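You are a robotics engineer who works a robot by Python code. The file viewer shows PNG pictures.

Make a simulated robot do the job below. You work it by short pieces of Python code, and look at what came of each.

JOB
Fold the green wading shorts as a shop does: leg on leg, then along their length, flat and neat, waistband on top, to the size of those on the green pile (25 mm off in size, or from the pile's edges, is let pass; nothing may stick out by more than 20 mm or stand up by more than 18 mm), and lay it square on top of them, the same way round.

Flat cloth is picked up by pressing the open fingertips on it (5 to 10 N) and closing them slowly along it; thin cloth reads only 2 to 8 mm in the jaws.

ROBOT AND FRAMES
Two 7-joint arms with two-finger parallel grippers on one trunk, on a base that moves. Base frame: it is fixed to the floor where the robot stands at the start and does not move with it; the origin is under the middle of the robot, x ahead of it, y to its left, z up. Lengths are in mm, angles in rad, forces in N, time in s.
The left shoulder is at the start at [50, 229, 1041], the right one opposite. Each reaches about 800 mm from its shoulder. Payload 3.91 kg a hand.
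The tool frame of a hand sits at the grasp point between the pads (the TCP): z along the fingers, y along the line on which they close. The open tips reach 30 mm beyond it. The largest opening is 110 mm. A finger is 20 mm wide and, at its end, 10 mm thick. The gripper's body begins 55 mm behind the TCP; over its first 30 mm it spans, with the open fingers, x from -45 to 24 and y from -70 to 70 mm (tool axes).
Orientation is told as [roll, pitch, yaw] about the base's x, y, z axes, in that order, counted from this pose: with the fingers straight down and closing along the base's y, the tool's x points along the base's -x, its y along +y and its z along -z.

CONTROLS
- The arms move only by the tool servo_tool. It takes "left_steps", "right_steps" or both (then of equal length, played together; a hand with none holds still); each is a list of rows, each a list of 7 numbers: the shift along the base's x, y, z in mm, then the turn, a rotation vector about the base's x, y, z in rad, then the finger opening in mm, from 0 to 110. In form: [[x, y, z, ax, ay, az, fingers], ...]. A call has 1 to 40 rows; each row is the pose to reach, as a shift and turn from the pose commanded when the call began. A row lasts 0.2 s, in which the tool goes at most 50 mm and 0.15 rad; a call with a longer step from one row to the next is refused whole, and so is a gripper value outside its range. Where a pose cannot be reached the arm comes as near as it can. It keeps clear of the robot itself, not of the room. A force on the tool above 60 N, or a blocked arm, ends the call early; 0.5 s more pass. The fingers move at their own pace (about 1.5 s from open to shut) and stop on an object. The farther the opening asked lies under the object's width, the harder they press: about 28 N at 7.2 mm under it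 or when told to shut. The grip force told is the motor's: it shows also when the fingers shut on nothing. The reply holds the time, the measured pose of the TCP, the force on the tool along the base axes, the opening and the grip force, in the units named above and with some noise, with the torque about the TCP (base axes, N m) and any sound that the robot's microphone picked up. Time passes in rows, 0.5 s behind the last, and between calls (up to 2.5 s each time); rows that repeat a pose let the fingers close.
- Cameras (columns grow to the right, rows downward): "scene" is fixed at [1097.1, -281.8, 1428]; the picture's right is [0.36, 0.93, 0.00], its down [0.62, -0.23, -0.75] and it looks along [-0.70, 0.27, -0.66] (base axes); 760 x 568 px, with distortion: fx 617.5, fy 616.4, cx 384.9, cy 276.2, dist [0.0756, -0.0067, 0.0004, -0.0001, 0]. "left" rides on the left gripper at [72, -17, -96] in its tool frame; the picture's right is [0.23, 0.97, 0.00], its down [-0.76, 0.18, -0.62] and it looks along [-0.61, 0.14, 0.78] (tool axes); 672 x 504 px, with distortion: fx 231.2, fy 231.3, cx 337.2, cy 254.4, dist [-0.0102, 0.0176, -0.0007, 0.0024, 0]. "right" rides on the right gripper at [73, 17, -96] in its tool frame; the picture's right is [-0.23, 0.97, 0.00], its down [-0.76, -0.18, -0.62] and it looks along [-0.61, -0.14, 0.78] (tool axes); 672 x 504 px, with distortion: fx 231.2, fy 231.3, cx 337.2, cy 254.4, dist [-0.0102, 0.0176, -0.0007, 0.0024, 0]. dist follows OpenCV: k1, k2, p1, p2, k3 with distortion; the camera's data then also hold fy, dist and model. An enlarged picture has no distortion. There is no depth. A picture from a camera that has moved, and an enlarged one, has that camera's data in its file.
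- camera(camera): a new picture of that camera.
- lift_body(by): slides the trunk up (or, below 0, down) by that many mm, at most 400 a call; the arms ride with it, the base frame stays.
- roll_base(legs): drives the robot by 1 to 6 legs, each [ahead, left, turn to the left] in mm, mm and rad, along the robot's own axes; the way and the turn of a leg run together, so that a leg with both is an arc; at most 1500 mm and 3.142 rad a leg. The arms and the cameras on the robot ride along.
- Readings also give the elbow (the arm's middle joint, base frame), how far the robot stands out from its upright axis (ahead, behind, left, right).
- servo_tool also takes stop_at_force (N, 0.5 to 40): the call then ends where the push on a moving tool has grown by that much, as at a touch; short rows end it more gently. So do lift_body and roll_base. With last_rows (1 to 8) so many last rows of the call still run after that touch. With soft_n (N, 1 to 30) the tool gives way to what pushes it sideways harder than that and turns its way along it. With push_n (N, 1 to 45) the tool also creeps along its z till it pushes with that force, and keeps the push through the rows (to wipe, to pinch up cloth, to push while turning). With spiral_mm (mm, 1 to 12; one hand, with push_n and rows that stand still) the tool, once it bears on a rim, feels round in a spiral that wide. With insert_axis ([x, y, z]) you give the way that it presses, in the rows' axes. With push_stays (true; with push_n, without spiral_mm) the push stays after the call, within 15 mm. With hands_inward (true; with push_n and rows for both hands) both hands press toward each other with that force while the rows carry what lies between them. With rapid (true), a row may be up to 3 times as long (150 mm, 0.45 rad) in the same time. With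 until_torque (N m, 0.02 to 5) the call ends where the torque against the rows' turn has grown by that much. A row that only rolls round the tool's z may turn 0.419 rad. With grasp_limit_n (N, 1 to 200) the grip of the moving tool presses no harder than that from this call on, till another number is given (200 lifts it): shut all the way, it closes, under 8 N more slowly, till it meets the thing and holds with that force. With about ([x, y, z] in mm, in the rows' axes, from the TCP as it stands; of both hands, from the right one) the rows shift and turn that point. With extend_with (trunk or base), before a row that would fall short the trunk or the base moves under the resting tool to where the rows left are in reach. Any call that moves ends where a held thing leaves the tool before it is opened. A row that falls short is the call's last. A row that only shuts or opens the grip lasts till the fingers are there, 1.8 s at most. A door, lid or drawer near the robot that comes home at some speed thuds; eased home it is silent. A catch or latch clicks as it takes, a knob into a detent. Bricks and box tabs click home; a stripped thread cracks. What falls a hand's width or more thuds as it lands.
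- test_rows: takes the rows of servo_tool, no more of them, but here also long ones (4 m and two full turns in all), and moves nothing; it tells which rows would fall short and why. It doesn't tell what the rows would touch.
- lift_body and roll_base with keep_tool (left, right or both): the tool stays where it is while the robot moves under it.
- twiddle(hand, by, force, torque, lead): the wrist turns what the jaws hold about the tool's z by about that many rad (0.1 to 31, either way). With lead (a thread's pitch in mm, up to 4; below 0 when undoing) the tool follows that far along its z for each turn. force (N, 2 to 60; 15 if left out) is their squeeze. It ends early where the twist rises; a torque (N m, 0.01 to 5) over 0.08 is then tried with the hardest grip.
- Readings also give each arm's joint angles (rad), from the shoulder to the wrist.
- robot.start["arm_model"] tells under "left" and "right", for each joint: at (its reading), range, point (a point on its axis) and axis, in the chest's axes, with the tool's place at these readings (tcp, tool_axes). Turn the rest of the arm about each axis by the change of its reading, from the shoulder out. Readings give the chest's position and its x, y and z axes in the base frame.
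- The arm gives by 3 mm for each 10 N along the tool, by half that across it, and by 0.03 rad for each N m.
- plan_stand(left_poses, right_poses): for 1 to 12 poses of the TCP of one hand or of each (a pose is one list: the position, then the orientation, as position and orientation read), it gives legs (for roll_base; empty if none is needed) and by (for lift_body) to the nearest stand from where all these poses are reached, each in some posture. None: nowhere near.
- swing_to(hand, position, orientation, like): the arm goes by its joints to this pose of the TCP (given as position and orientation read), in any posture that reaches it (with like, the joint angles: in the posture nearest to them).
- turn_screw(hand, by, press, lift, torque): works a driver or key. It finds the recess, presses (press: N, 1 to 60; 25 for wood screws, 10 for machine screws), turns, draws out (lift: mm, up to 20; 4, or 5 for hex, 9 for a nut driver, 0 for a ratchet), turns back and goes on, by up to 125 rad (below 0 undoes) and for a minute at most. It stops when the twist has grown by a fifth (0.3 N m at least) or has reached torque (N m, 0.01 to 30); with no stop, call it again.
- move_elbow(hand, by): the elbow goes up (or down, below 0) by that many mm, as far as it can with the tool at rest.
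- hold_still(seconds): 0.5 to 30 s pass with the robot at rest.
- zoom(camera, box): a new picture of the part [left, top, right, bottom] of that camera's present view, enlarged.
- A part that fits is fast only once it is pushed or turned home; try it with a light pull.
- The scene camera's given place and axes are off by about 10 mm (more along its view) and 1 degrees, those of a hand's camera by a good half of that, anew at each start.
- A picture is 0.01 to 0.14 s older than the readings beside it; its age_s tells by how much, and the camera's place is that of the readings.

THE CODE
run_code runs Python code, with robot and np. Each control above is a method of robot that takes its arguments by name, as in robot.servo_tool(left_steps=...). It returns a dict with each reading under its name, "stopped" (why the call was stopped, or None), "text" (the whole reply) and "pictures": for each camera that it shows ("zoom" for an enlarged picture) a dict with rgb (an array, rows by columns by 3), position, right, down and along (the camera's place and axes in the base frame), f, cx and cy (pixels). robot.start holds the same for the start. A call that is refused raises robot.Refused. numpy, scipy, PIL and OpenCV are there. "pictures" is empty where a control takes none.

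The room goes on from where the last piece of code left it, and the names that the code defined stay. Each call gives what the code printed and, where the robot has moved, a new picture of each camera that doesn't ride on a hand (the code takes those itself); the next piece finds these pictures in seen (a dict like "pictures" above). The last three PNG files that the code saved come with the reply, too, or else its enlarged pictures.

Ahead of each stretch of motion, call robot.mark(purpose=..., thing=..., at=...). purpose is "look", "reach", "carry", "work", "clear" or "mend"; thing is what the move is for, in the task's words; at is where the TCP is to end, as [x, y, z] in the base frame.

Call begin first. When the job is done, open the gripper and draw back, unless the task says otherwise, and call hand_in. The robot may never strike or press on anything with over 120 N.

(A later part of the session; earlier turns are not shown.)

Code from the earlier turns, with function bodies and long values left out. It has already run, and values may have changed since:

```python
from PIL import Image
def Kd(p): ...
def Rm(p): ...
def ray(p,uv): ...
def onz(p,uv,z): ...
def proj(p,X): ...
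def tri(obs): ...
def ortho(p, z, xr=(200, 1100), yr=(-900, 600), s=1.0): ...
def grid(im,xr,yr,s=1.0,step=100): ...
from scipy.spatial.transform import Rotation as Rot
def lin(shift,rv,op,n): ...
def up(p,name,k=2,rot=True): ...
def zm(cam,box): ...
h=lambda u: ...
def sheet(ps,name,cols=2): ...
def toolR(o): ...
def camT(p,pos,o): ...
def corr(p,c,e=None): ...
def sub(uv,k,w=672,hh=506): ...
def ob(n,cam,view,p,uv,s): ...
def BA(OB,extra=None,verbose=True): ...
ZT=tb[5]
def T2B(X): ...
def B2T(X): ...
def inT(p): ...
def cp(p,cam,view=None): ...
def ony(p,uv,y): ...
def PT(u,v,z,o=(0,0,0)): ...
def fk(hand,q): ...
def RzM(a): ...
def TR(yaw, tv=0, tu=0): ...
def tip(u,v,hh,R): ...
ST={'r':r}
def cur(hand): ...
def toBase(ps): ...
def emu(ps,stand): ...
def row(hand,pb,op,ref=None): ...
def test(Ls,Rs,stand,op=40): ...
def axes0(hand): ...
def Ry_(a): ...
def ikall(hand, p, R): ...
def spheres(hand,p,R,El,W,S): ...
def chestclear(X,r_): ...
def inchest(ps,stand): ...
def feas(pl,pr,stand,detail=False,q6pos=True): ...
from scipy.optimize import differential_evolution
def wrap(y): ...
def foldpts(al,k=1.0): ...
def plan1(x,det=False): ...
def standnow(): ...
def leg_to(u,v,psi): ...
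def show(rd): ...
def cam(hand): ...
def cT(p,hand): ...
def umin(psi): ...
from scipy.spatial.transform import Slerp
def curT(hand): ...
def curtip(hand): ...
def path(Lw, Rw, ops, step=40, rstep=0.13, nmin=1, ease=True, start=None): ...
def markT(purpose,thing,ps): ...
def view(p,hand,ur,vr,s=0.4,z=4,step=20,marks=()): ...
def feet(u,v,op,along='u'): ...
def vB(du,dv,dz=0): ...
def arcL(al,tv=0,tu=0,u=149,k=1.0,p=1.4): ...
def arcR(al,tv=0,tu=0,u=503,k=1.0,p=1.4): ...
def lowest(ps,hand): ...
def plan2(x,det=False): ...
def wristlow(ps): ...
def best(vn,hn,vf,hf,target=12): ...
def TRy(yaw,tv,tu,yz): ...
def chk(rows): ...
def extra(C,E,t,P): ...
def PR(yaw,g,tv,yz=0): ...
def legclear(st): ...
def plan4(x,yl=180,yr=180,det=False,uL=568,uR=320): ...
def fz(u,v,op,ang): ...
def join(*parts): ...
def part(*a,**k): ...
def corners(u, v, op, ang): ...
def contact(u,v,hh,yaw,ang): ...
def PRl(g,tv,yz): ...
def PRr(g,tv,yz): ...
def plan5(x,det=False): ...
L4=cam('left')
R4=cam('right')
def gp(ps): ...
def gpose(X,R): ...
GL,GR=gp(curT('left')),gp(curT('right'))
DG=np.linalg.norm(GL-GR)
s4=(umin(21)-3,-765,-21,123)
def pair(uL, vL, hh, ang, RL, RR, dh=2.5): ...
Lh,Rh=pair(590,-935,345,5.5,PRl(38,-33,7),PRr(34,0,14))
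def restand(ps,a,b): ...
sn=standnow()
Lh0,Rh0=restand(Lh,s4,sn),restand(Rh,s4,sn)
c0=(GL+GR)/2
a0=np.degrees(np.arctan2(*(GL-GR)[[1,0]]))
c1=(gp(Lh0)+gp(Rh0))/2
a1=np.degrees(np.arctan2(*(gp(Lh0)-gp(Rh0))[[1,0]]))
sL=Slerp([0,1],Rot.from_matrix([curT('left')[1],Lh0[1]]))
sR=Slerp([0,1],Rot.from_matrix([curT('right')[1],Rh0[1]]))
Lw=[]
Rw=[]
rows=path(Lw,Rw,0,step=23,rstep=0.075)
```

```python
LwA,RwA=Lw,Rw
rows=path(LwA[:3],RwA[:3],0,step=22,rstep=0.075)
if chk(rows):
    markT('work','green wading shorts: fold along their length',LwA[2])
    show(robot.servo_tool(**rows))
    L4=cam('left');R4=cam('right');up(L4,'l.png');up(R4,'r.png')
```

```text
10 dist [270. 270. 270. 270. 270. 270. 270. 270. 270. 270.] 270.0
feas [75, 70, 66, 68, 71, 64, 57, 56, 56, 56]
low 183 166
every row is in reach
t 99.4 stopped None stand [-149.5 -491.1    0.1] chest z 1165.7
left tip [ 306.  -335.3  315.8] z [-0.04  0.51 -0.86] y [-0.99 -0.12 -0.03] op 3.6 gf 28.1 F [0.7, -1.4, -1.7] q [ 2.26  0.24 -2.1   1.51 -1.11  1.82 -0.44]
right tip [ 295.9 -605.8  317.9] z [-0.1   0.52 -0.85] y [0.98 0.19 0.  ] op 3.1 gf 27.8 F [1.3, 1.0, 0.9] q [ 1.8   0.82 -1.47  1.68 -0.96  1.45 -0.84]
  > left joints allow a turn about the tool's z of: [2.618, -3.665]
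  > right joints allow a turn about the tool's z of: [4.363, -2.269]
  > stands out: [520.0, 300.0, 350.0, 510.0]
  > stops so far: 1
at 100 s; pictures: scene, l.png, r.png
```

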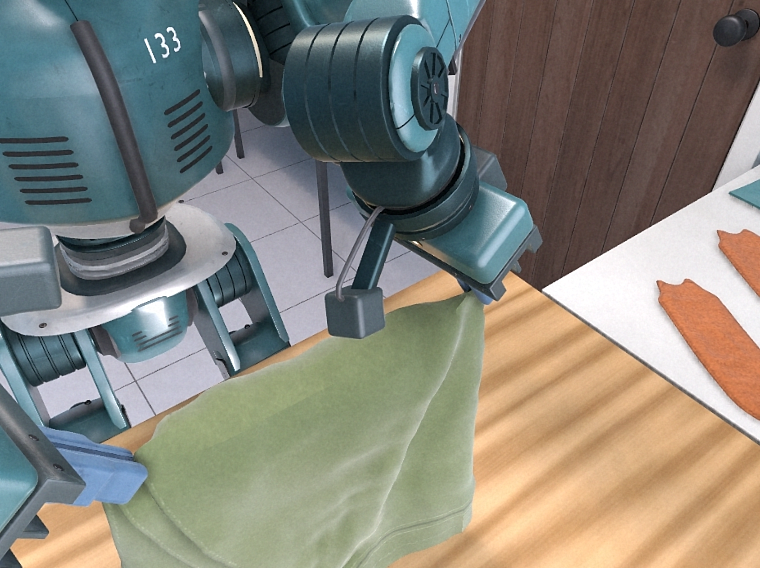

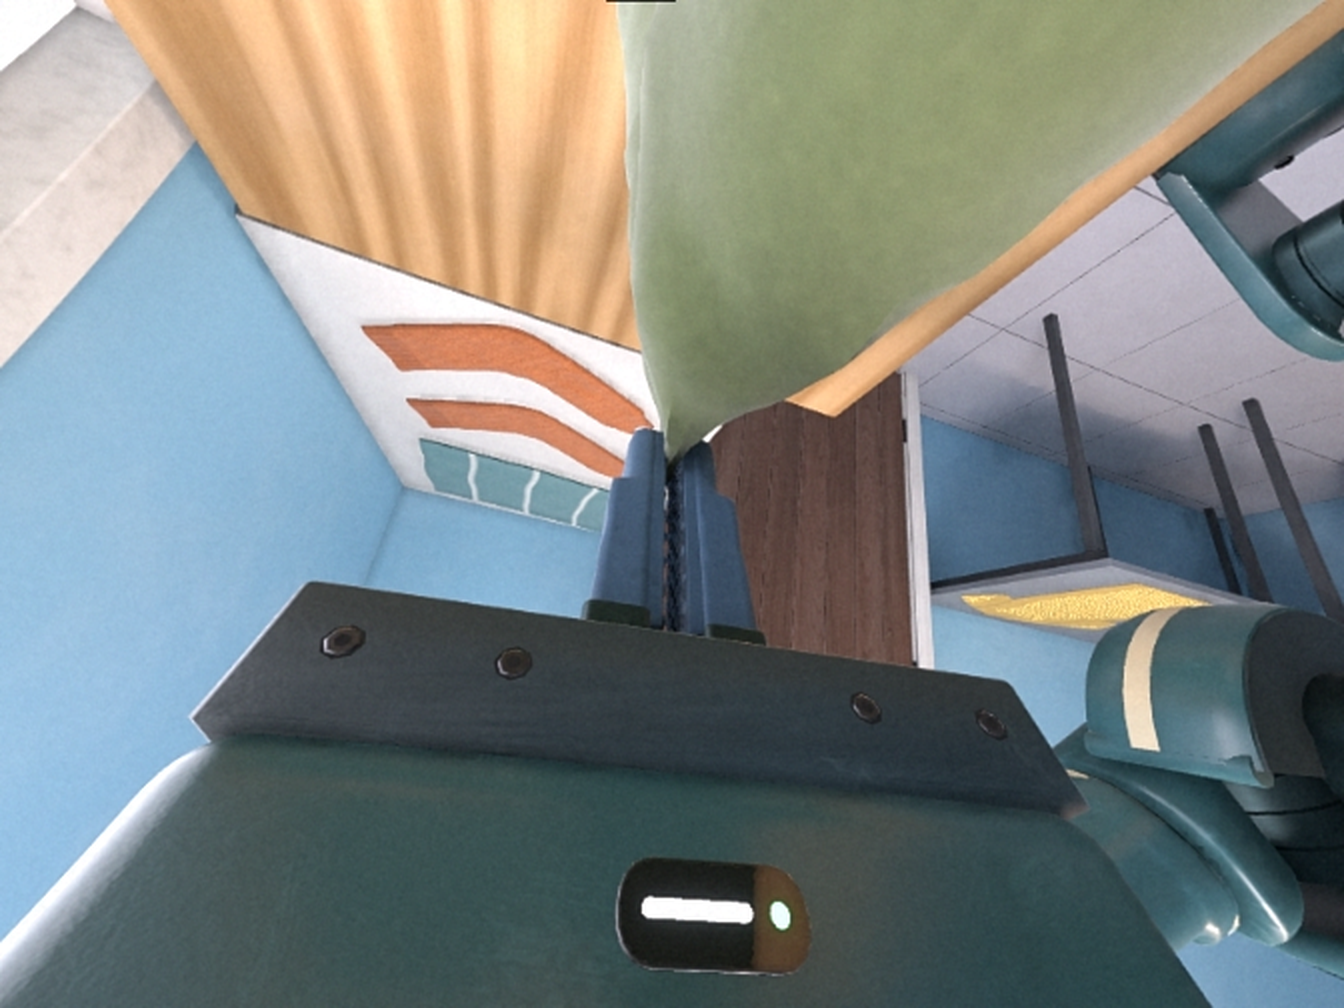

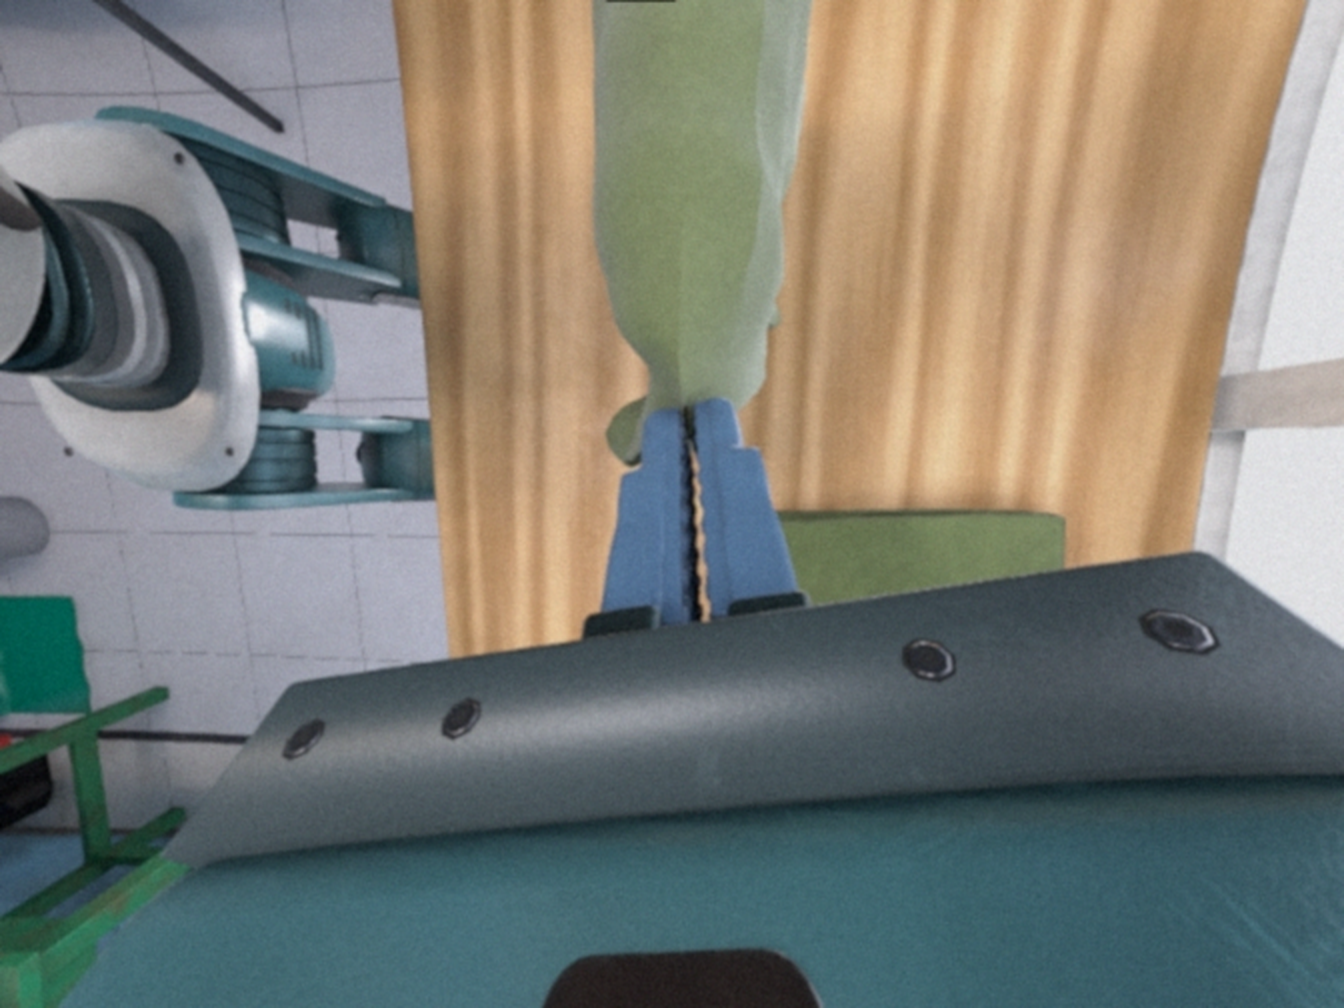

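```python
ZS11=zm('scene',[80,270,520,568]);up(ZS11,'b.png')
Zs=cT(ZS11,'scene')
v_=ray(cT(cam('scene'),'scene'),[(466,530),(470,508)]);o_=Zs['position']
for uu in(300,315,330): print(uu,(o_+v_*((uu-o_[0])/v_[:,0])[:,None]-[0,0,ZT]).round(0))
rows=path(LwA[3:],RwA[3:],0,step=25,rstep=0.08)
if chk(rows):
    markT('carry','green wading shorts, to the green pile',LwA[-1])
    show(robot.servo_tool(**rows))
    L4=cam('left');R4=cam('right');sheet([L4,R4],'a.png')
```

```text
300 [[ 300. -297. -101.]
 [ 300. -297.  -50.]]
315 [[ 315. -316.  -55.]
 [ 315. -316.   -8.]]
330 [[ 330. -336.   -9.]
 [ 330. -336.   35.]]
17 dist [271. 270. 270. 270. 270. 270. 270. 270. 270. 270. 270. 270. 270. 271. 271. 271. 271.] 271.0
feas [56, 57, 66, 66, 73, 73, 80, 84, 81, 74, 67, 59, 51, 42, 32, 22, 16]
low 342 341
every row is in reach
t 108.2 stopped None stand [-149.5 -491.1    0.1] chest z 1165.3
left tip [ 638.9 -371.4  339.4] z [ 0.75 -0.09 -0.66] y [-0.4   0.74 -0.55] op 3.6 gf 28.4 F [-1.1, -0.4, -1.1] q [ 1.86  0.15 -1.88  0.65 -1.54  0.86 -1.86]
right tip [ 396.  -490.1  341.5] z [ 0.45  0.32 -0.83] y [ 0.58 -0.82  0.  ] op 2.9 gf 27.4 F [1.0, -1.0, 0.4] q [ 2.04  0.42 -1.7   1.61 -1.47  1.13  0.62]
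  > left joints allow a turn about the tool's z of: [1.047, -4.887]
  > right joints allow a turn about the tool's z of: [2.443, -3.491]
  > stands out: [800.0, 300.0, 320.0, 400.0]
  > stops so far: 1
at 109 s; pictures: scene, b.png, a.png
```

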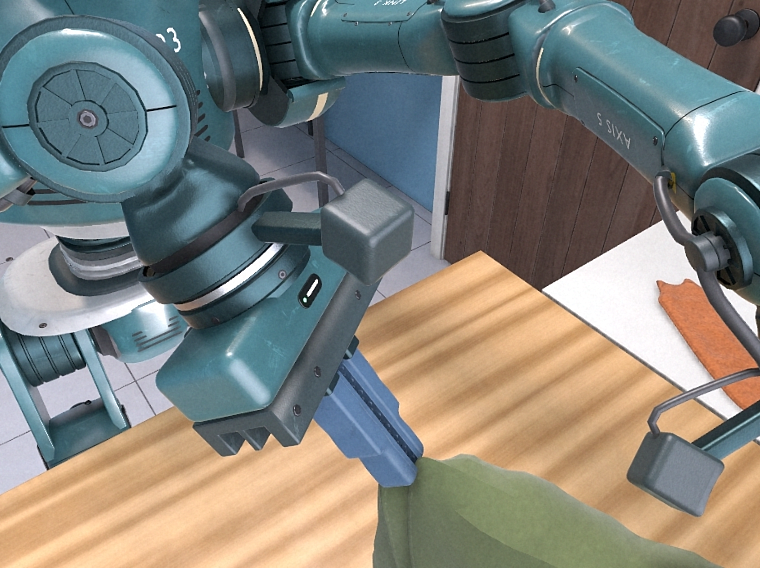

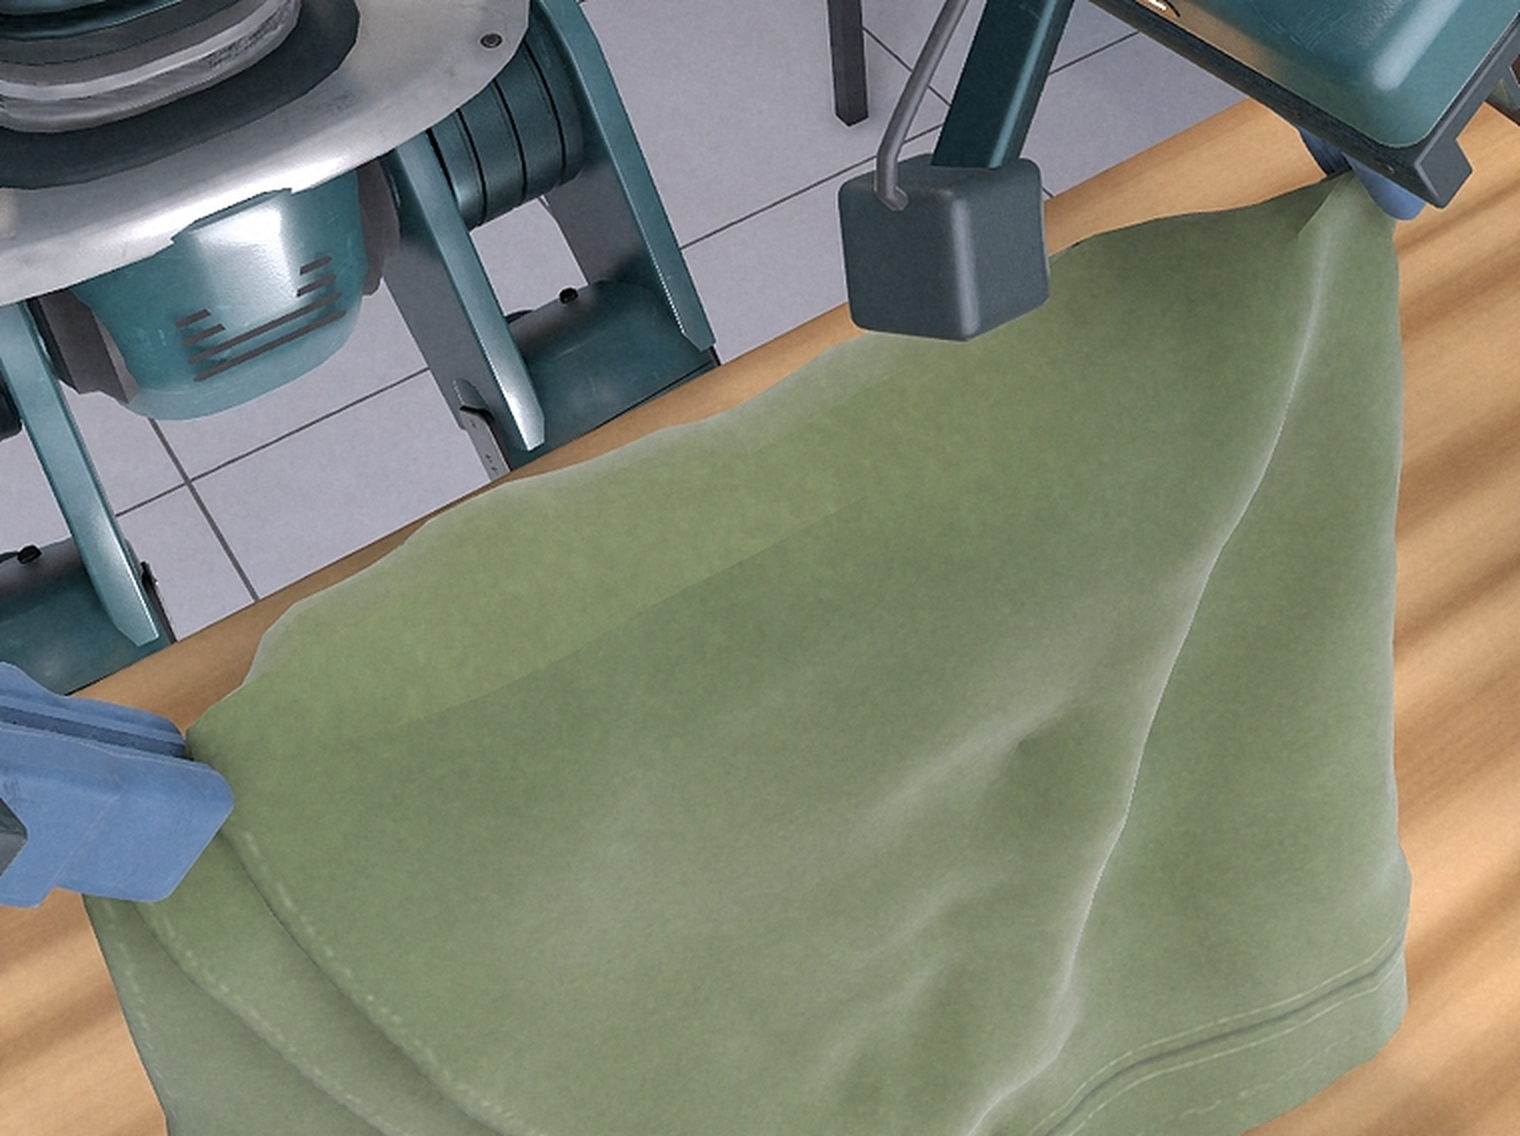

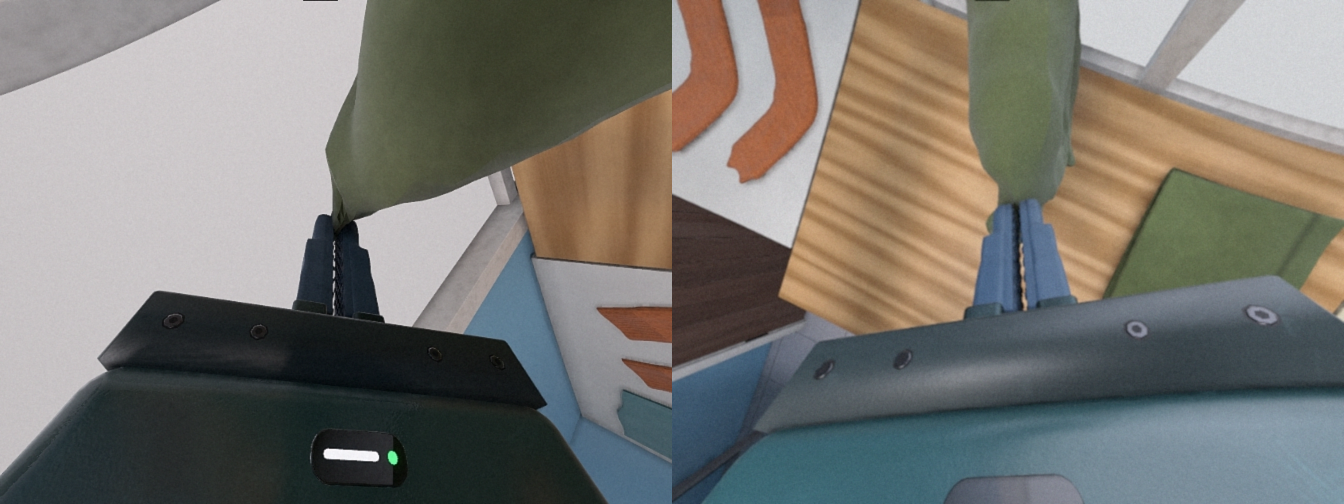

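```python
R12=R4
lg=leg_to(-184,-763,-21);print(lg)
markT('carry','green wading shorts, to the green pile',Lh)
show(robot.roll_base(legs=[lg]))
L4=cam('left');R4=cam('right');up(L4,'l.png');up(R4,'r.png')
print(gp(curT('left')),gp(curT('right')))
```

```text
[15.35331449420467, -275.1702012224707, -0.3687787865101858]
t 112.0 stopped None stand [-184.9 -760.5  -21.5] chest z 1165.1
left tip [ 592.  -938.7  339.5] z [ 0.66 -0.35 -0.66] y [-0.1   0.83 -0.55] op 3.6 gf 28.4 F [-1.5, -0.1, -1.1] q [ 1.86  0.15 -1.88  0.65 -1.54  0.86 -1.86]
right tip [ 321.9 -959.3  342. ] z [ 0.54  0.13 -0.83] y [ 0.24 -0.97  0.  ] op 2.9 gf 28.4 F [0.8, -1.0, 0.2] q [ 2.04  0.42 -1.7   1.61 -1.47  1.13  0.62]
  > stands out: [800.0, 300.0, 320.0, 400.0]
  > stops so far: 1
[ 586.7527 -935.8538  344.7512] [ 317.5803 -960.3836  348.6697]
at 112 s; pictures: scene, l.png, r.png
```

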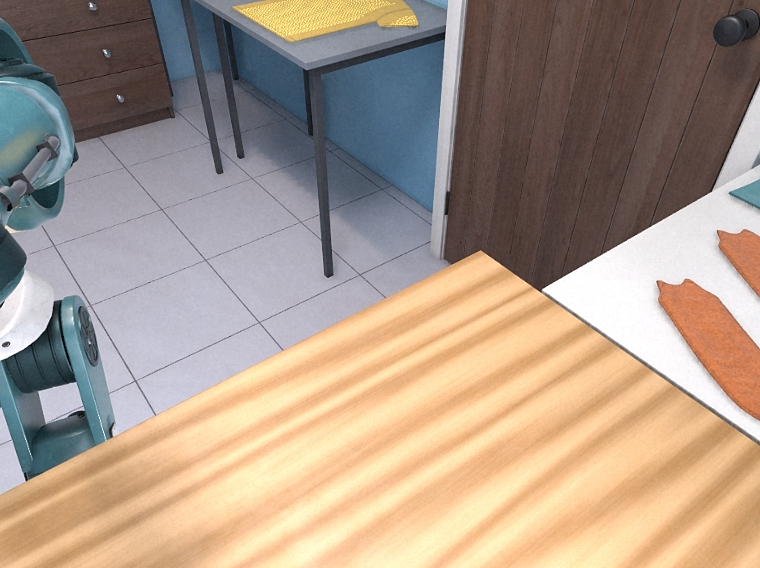

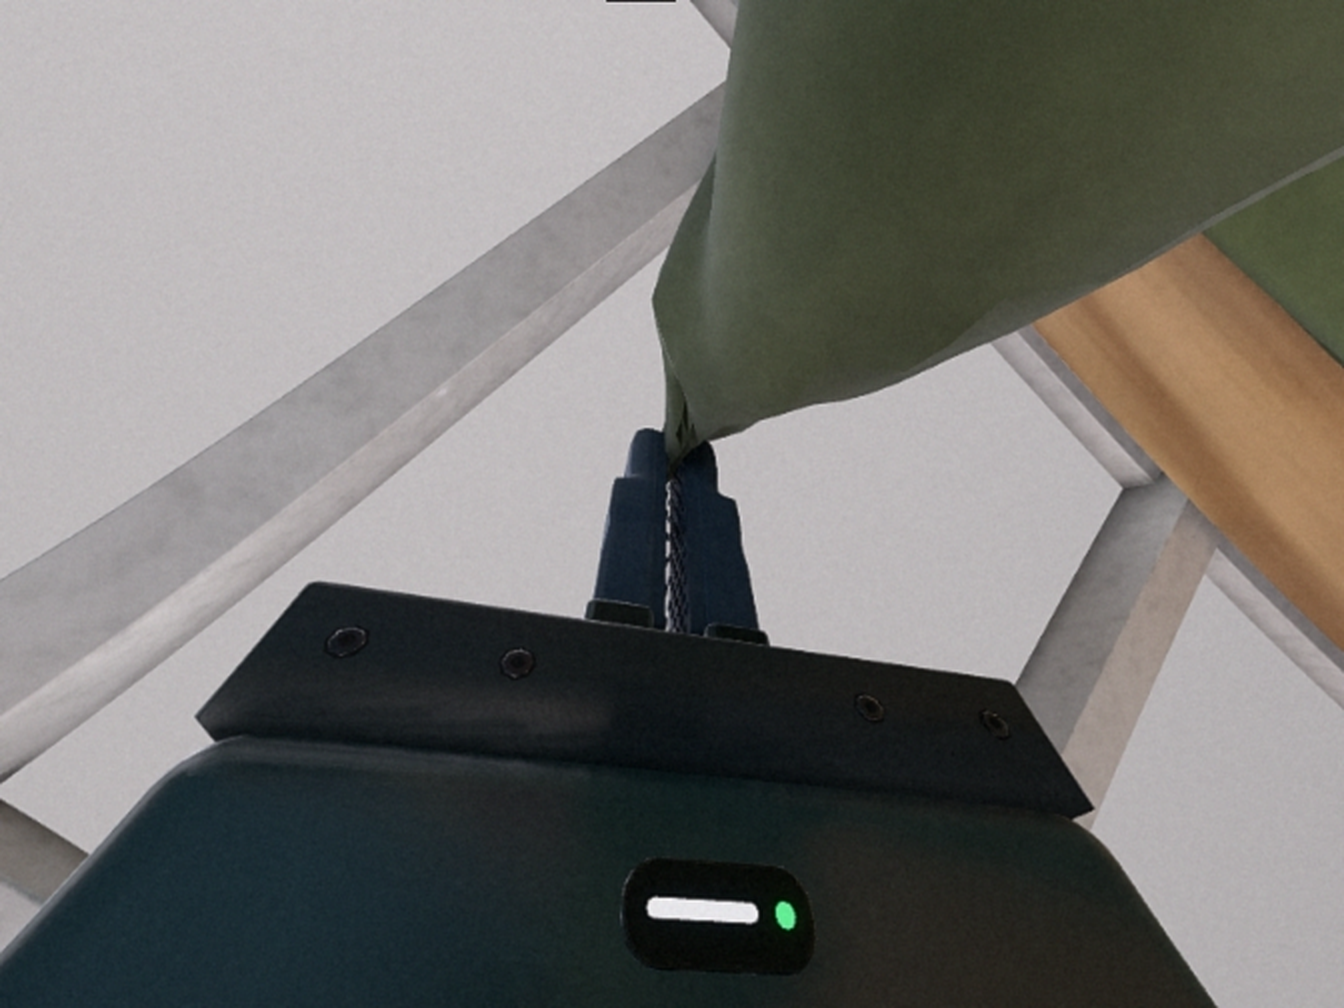

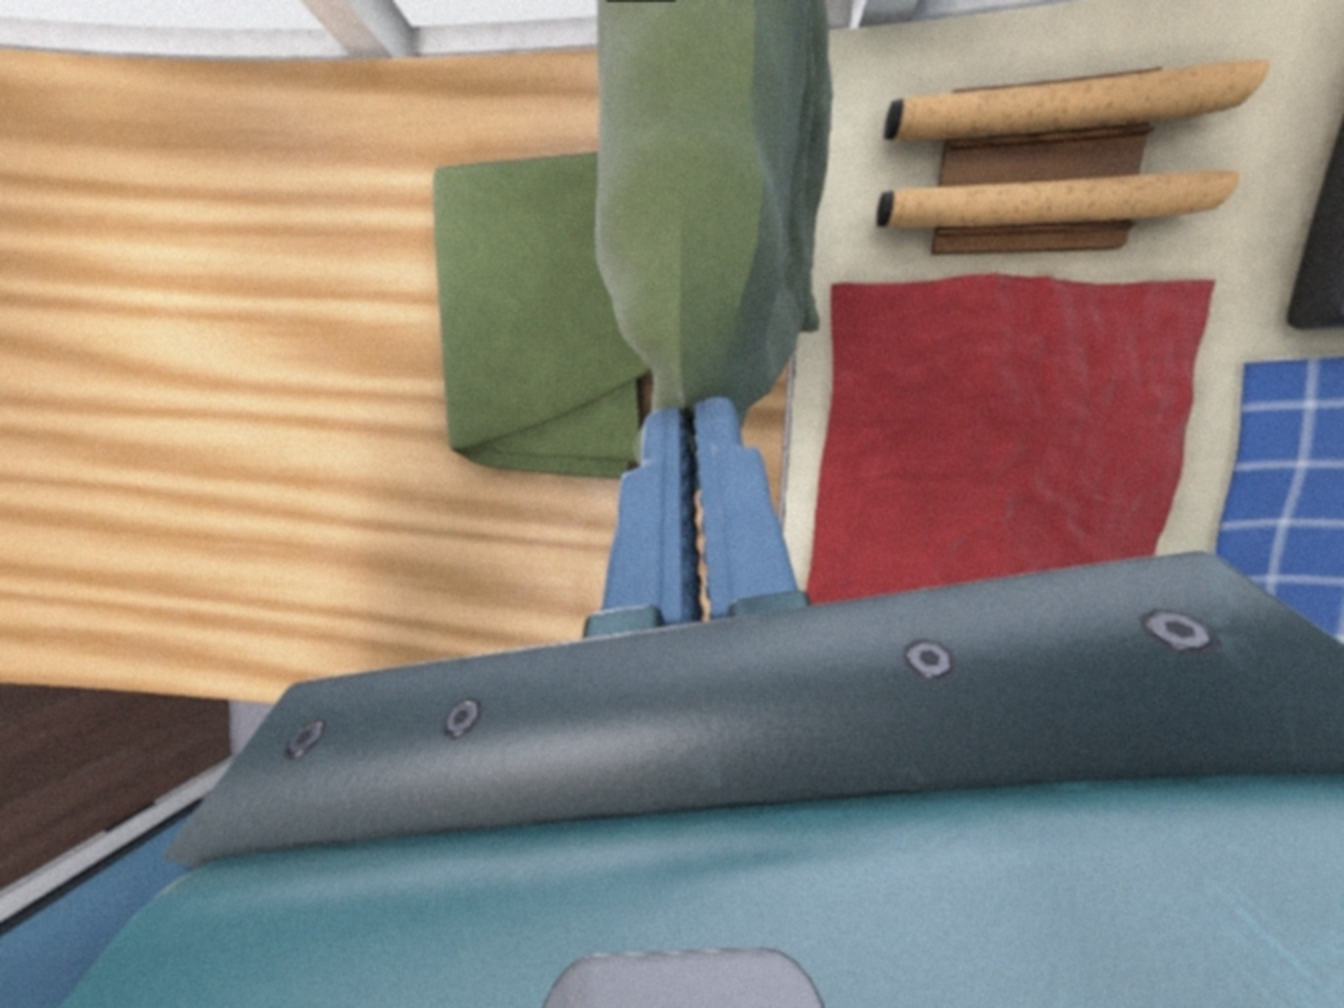

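```python
R13=R4
ZR13=zm('right',[200,60,440,250]);up(ZR13,'b.png')
ur=(270,650);vr=(-1060,-620)
Image.fromarray(np.hstack([view(ZR13,'right',ur,vr,s=0.6,z=26,step=50),view(R12,'right',ur,vr,s=0.6,z=26,step=50)])).save('a.png')
Rt=cT(R13,'right');print(Rt['position']-[0,0,ZT])
for hh in(50,70,90): print(hh,onz(Rt,[h((815,328)),h((830,95))],ZT+hh).round(0))
for hh in(130,160): print(hh,onz(Rt,[h((636,450))],ZT+hh).round(0))
```

```text
[ 313.7581 -970.8446  476.4552]
50 [[  430. -1032.   844.]
 [  612. -1029.   844.]]
70 [[  425. -1029.   864.]
 [  598. -1026.   864.]]
90 [[  419. -1027.   884.]
 [  584. -1024.   884.]]
130 [[ 318. -896.  924.]]
160 [[ 318. -902.  954.]]
at 115 s; pictures: b.png, a.png
```

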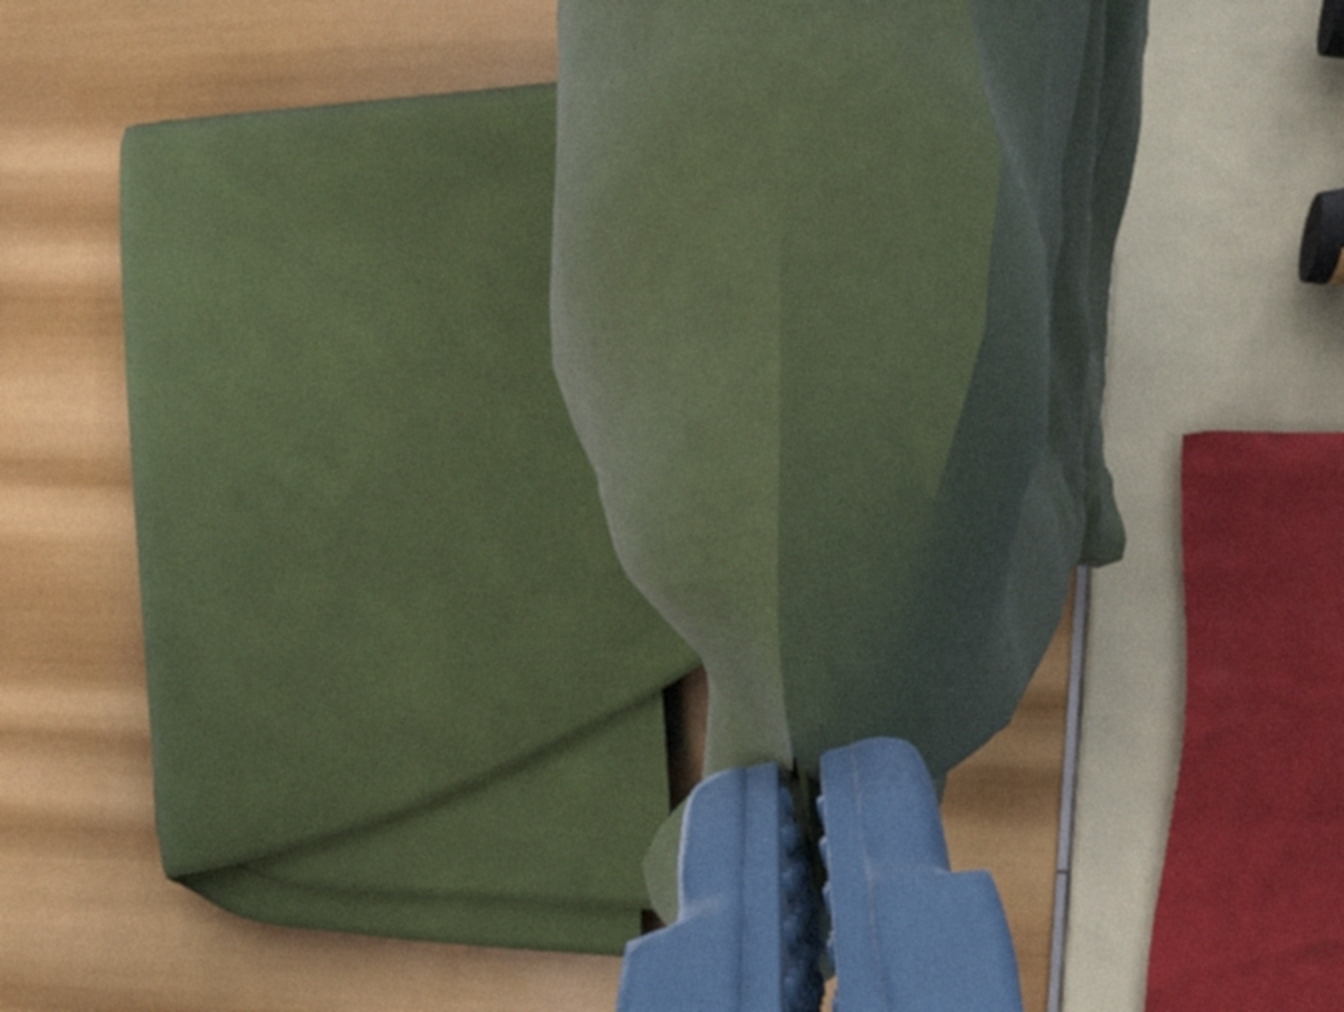

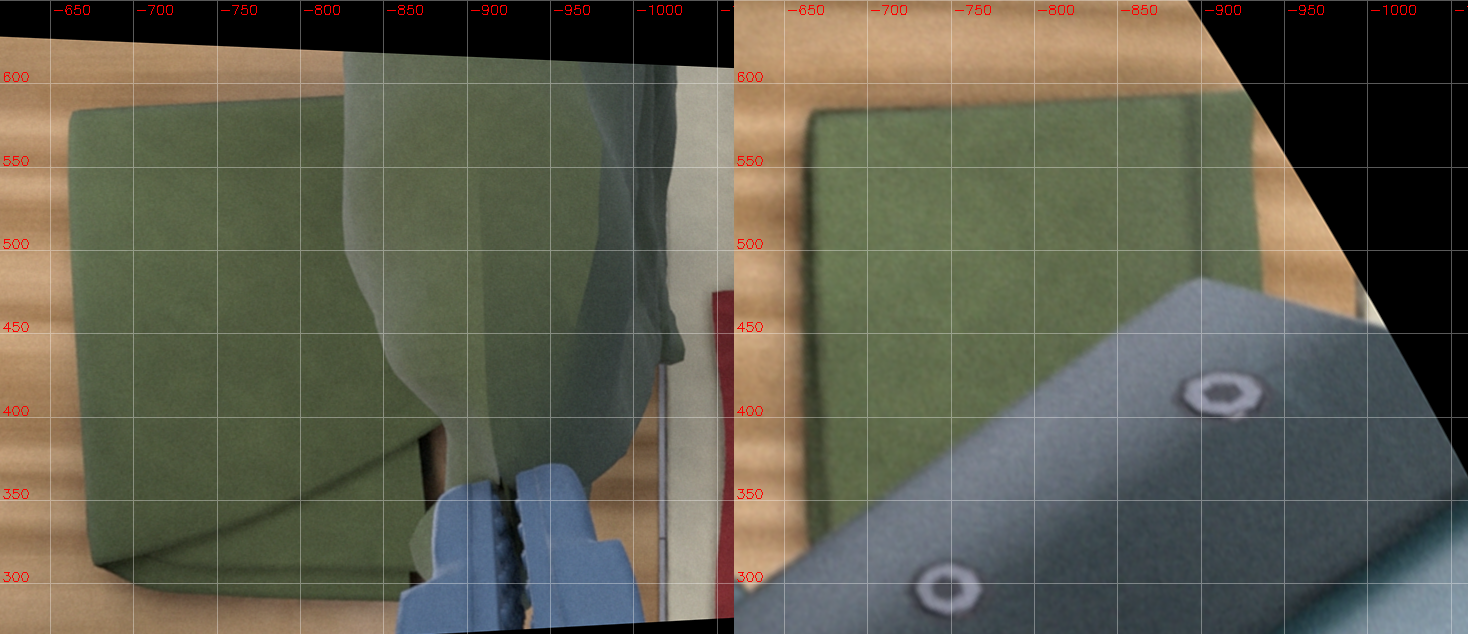

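```python
s4=(*standnow(),ST['r']['chest position'][2]-1040.7)
for vL,hh in[(-945,295),(-905,240),(-855,228),(-790,180),(-730,115),(-690,60),(-675,48)]:
    uL=588-(vL+945)*0.035;o=[]
    for tl in(-35,-50):
        for tr_ in(-45,-30,-15,0,10):
            a,b=pair(uL,vL,hh,4.5,PRl(36,tl,7),PRr(34,tr_,14));o.append(round(feas(a,b,s4)))
    print(vL,hh,o)
a,b=pair(587,-942,300,4.0,PRl(37,-38,7),PRr(34,-35,14))
rows=path([a],[b],0,step=14,rstep=0.07)
if chk(rows):
    markT('carry','green wading shorts, onto the green pile',a)
    show(robot.servo_tool(**rows))
    L4=cam('left');R4=cam('right');up(L4,'l.png');up(R4,'r.png')
```

```text
-945 295 [19, 19, 19, 19, 19, 41, 41, 41, 41, 41]
-905 240 [43, 43, 43, 43, 43, 60, 60, 60, 60, 60]
-855 228 [48, 62, 65, 65, 65, 48, 62, 75, 80, 80]
-790 180 [21, 36, 51, 66, 75, 21, 36, 51, 66, 75]
-730 115 [-12, 7, 25, 42, 52, -12, 7, 25, 42, 52]
-690 60 [-43, -19, 2, 21, 32, -43, -19, 2, 21, 32]
-675 48 [-56, -30, -6, 13, 25, -56, -30, -6, 13, 25]
10 dist [271. 271. 271. 271. 271. 270. 270. 270. 270. 270.] 271.0
feas [18, 20, 21, 22, 23, 24, 25, 26, 27, 28]
low 269 291
every row is in reach
t 118.2 stopped None stand [-185.  -760.7  -21.5] chest z 1165.1
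left tip [ 591.9 -944.8  295.1] z [ 0.66 -0.41 -0.63] y [-0.1   0.78 -0.62] op 3.6 gf 28.2 F [-0.9, 0.3, -1.1] q [ 1.8   0.21 -1.91  0.77 -1.6   0.71 -1.71]
right tip [ 323.5 -962.1  296.5] z [ 0.66 -0.32 -0.68] y [ 0.2  -0.8   0.57] op 2.9 gf 28.0 F [-0.9, -0.8, -0.5] q [ 2.13  0.18 -1.94  1.76 -1.91  1.28  0.84]
  > left joints allow a turn about the tool's z of: [1.222, -4.712]
  > right joints allow a turn about the tool's z of: [2.793, -3.84]
  > stands out: [800.0, 300.0, 350.0, 320.0]
  > stops so far: 1
at 119 s; pictures: scene, l.png, r.png
```

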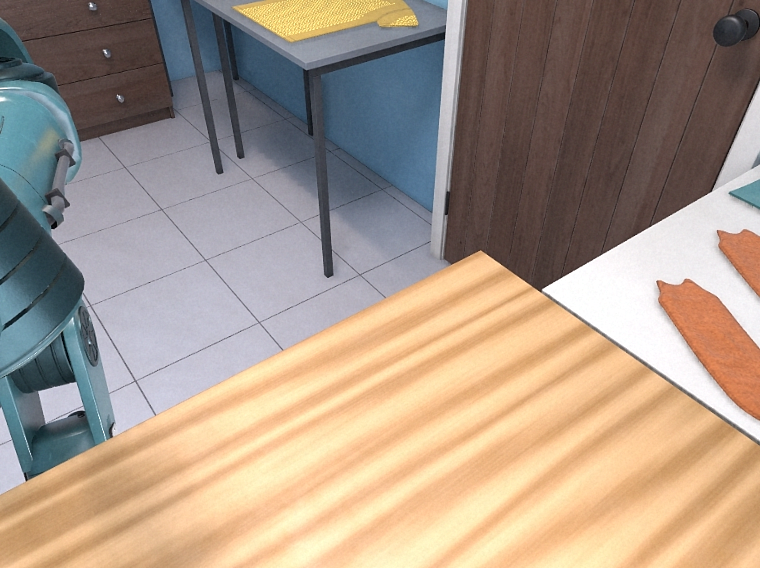

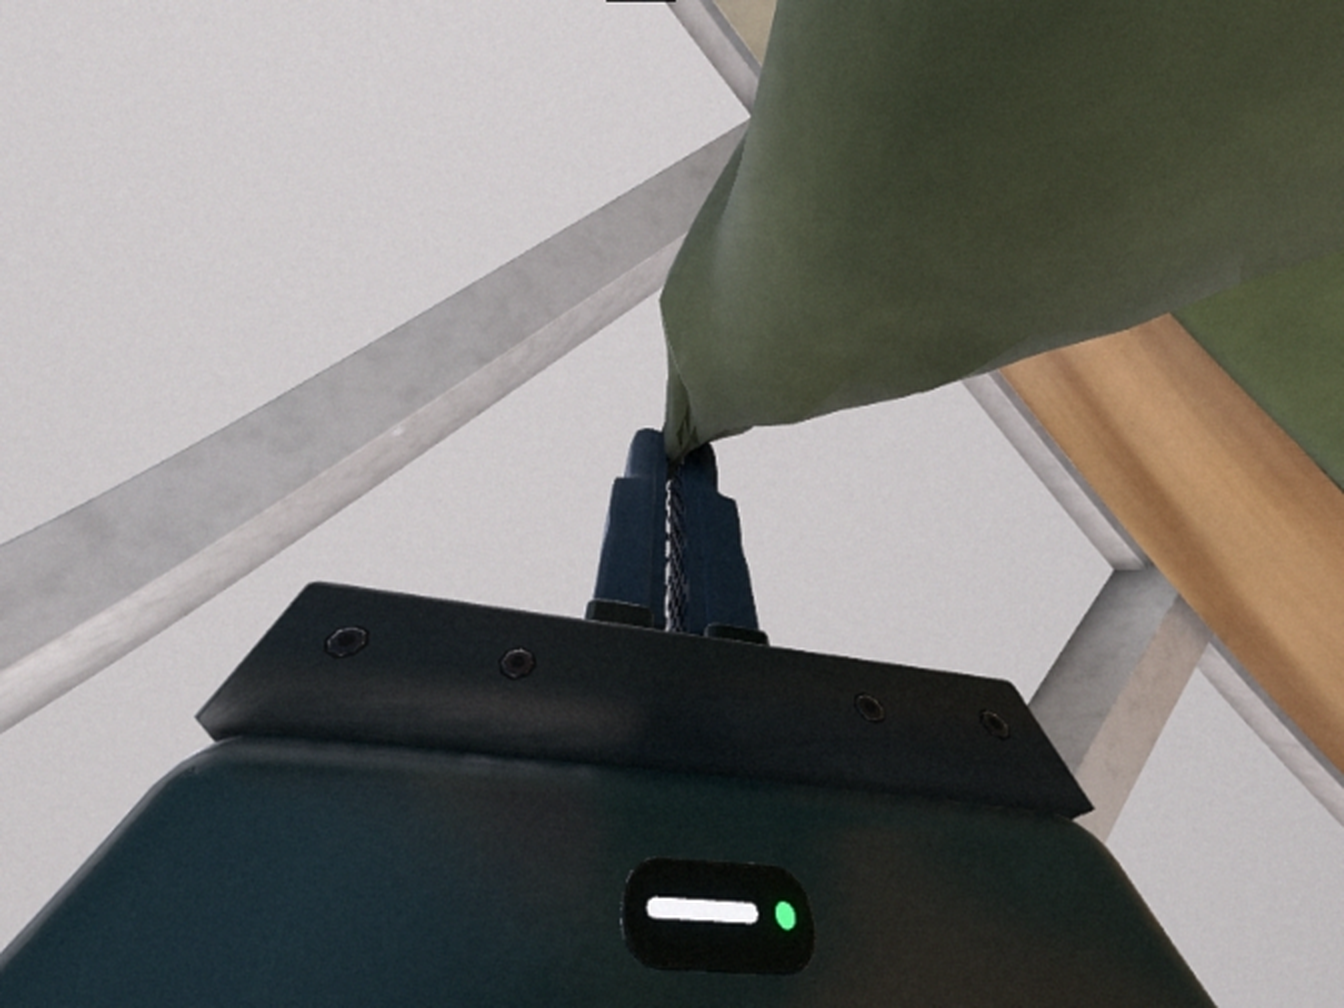

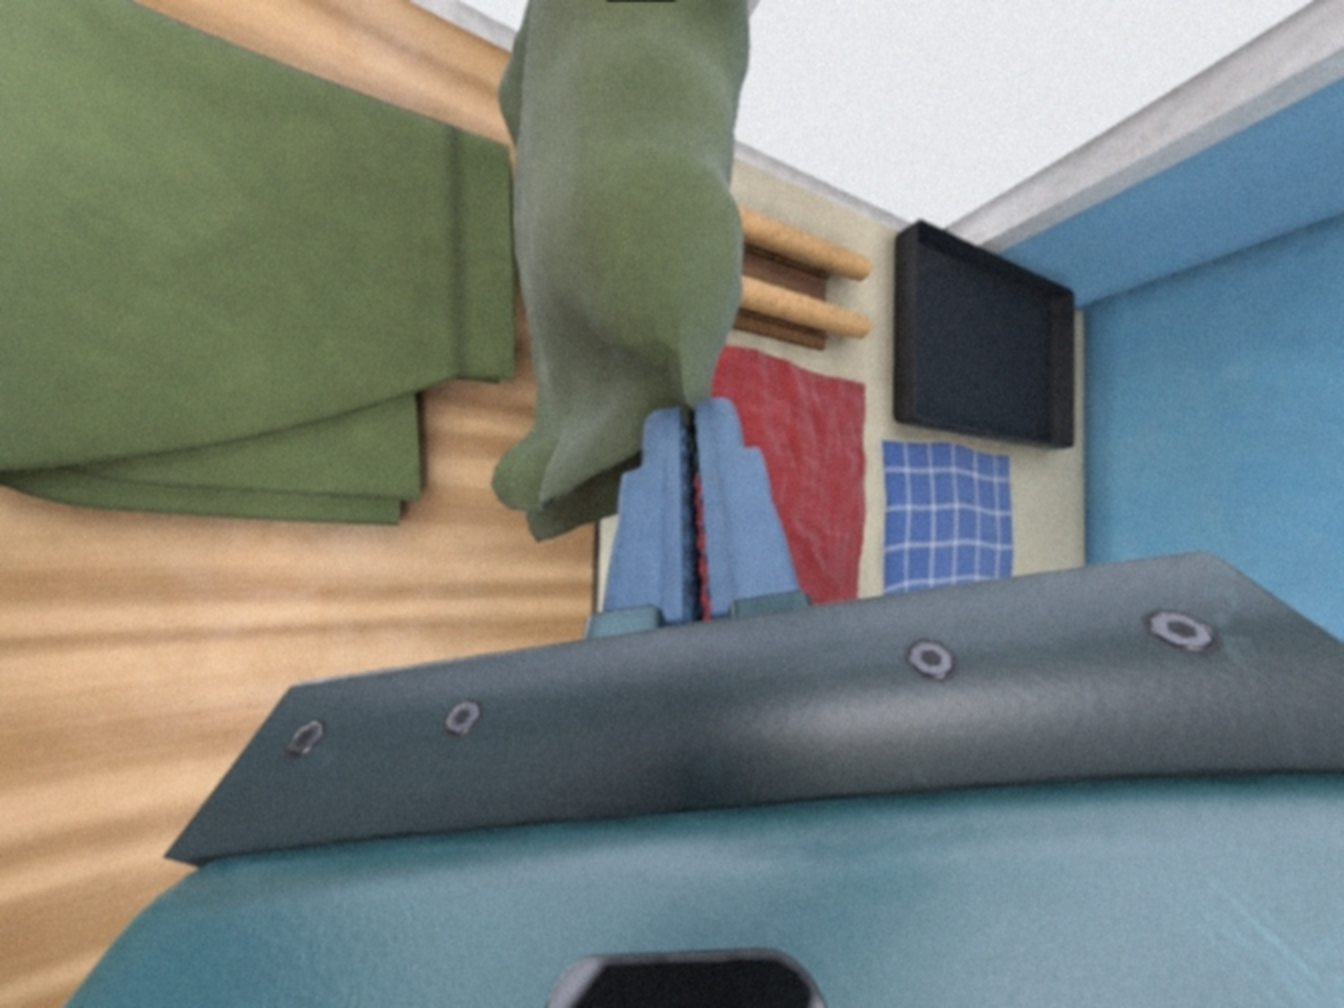

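```python
R14=R4;Rt=cT(R14,'right');print(Rt['position']-[0,0,ZT],gp(curT('right')))
ZR14=zm('right',[180,0,400,290]);up(ZR14,'b.png')
G_=gp(curT('right'))+[0,0,ZT]
for nm,uv in(('low corner',(537,541)),('top corner',(497,495)),('mid',(515,230)),('inner',(502,90))):
    print(nm,[(onz(Rt,[h(uv)],ZT+hh)[0]-[0,0,ZT]).round(0).tolist()+[round(np.linalg.norm(onz(Rt,[h(uv)],ZT+hh)[0]-G_))] for hh in(85,100,130,180)])
print('pile',(onz(Rt,[h((510,147)),h((514,378)),h((419,500)),h((399,523))],ZT+24)).round(0))
```

```text
[ 295.6072 -898.4628  413.4438] [ 318.2759 -959.5611  301.9841]
low corner [[283.0, -956.0, 85.0, 220], [283.0, -953.0, 100.0, 205], [284.0, -948.0, 130.0, 176], [286.0, -939.0, 180.0, 128]]
top corner [[313.0, -929.0, 85.0, 219], [312.0, -927.0, 100.0, 205], [311.0, -925.0, 130.0, 176], [308.0, -920.0, 180.0, 129]]
mid [[495.0, -934.0, 85.0, 281], [486.0, -932.0, 100.0, 264], [468.0, -929.0, 130.0, 230], [438.0, -923.0, 180.0, 174]]
inner [[587.0, -923.0, 85.0, 348], [574.0, -921.0, 100.0, 328], [547.0, -919.0, 130.0, 289], [503.0, -916.0, 180.0, 226]]
pile [[ 599. -934.  818.]
 [ 412. -944.  818.]
 [ 310. -880.  818.]
 [ 293. -868.  818.]]
at 119 s; pictures: b.png
```

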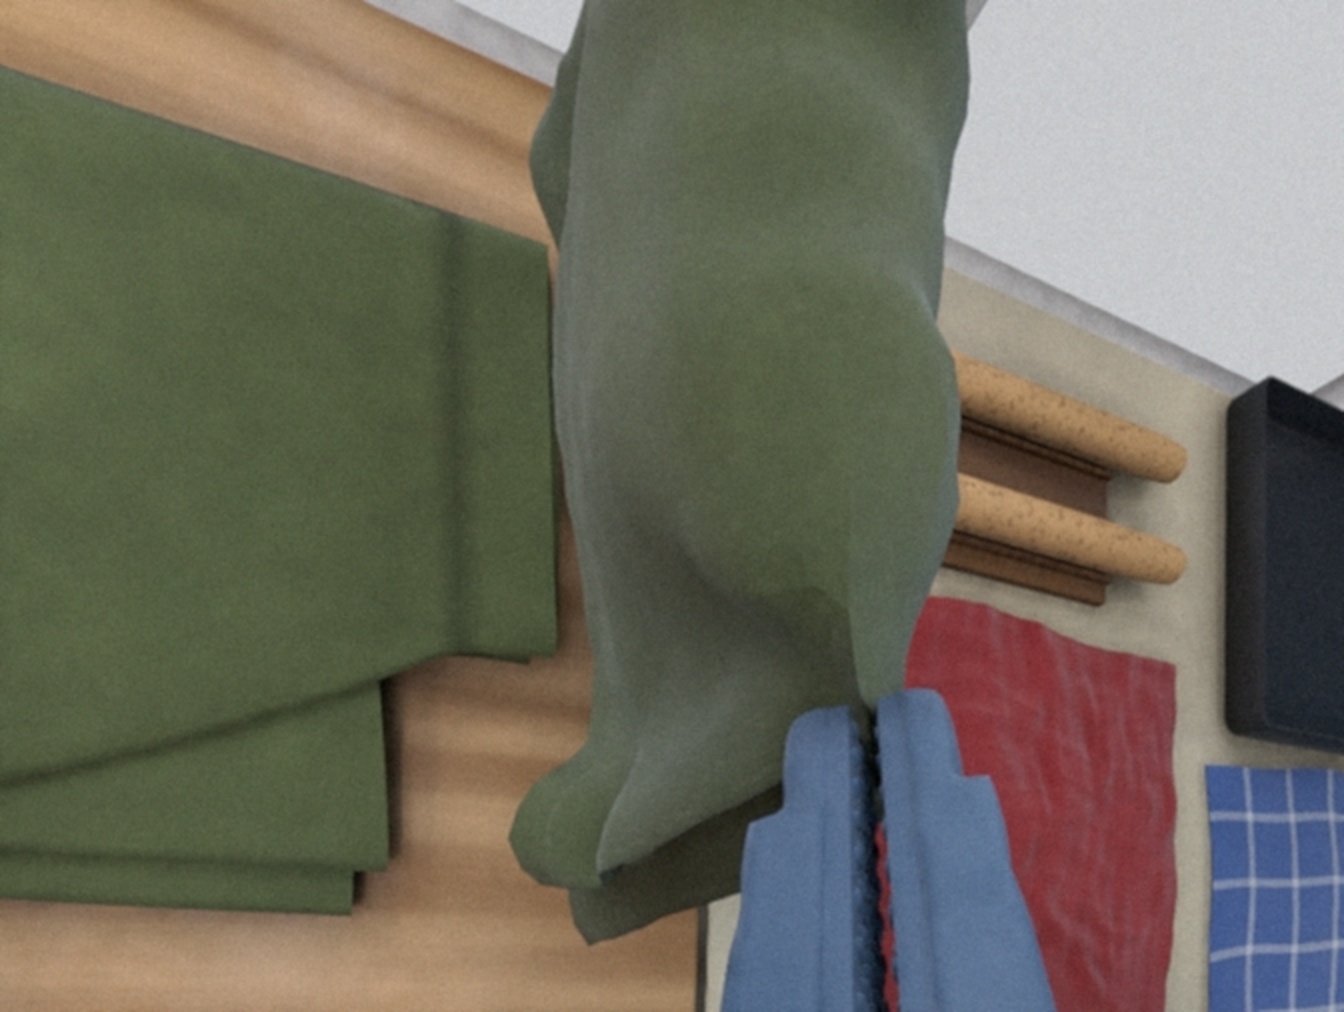

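```python
import inspect
pL=cam('left');pR=cam('right')
up(pL,'a.png',2);up(pR,'b.png',2)
pS=cam('scene');up(pS,'c.png',1)
print(gp(curT('left')),gp(curT('right')))
```

```text
[ 586.6583 -941.4686  300.1516] [ 318.2759 -959.5611  301.9841]
at 119 s; pictures: a.png, b.png, c.png
```

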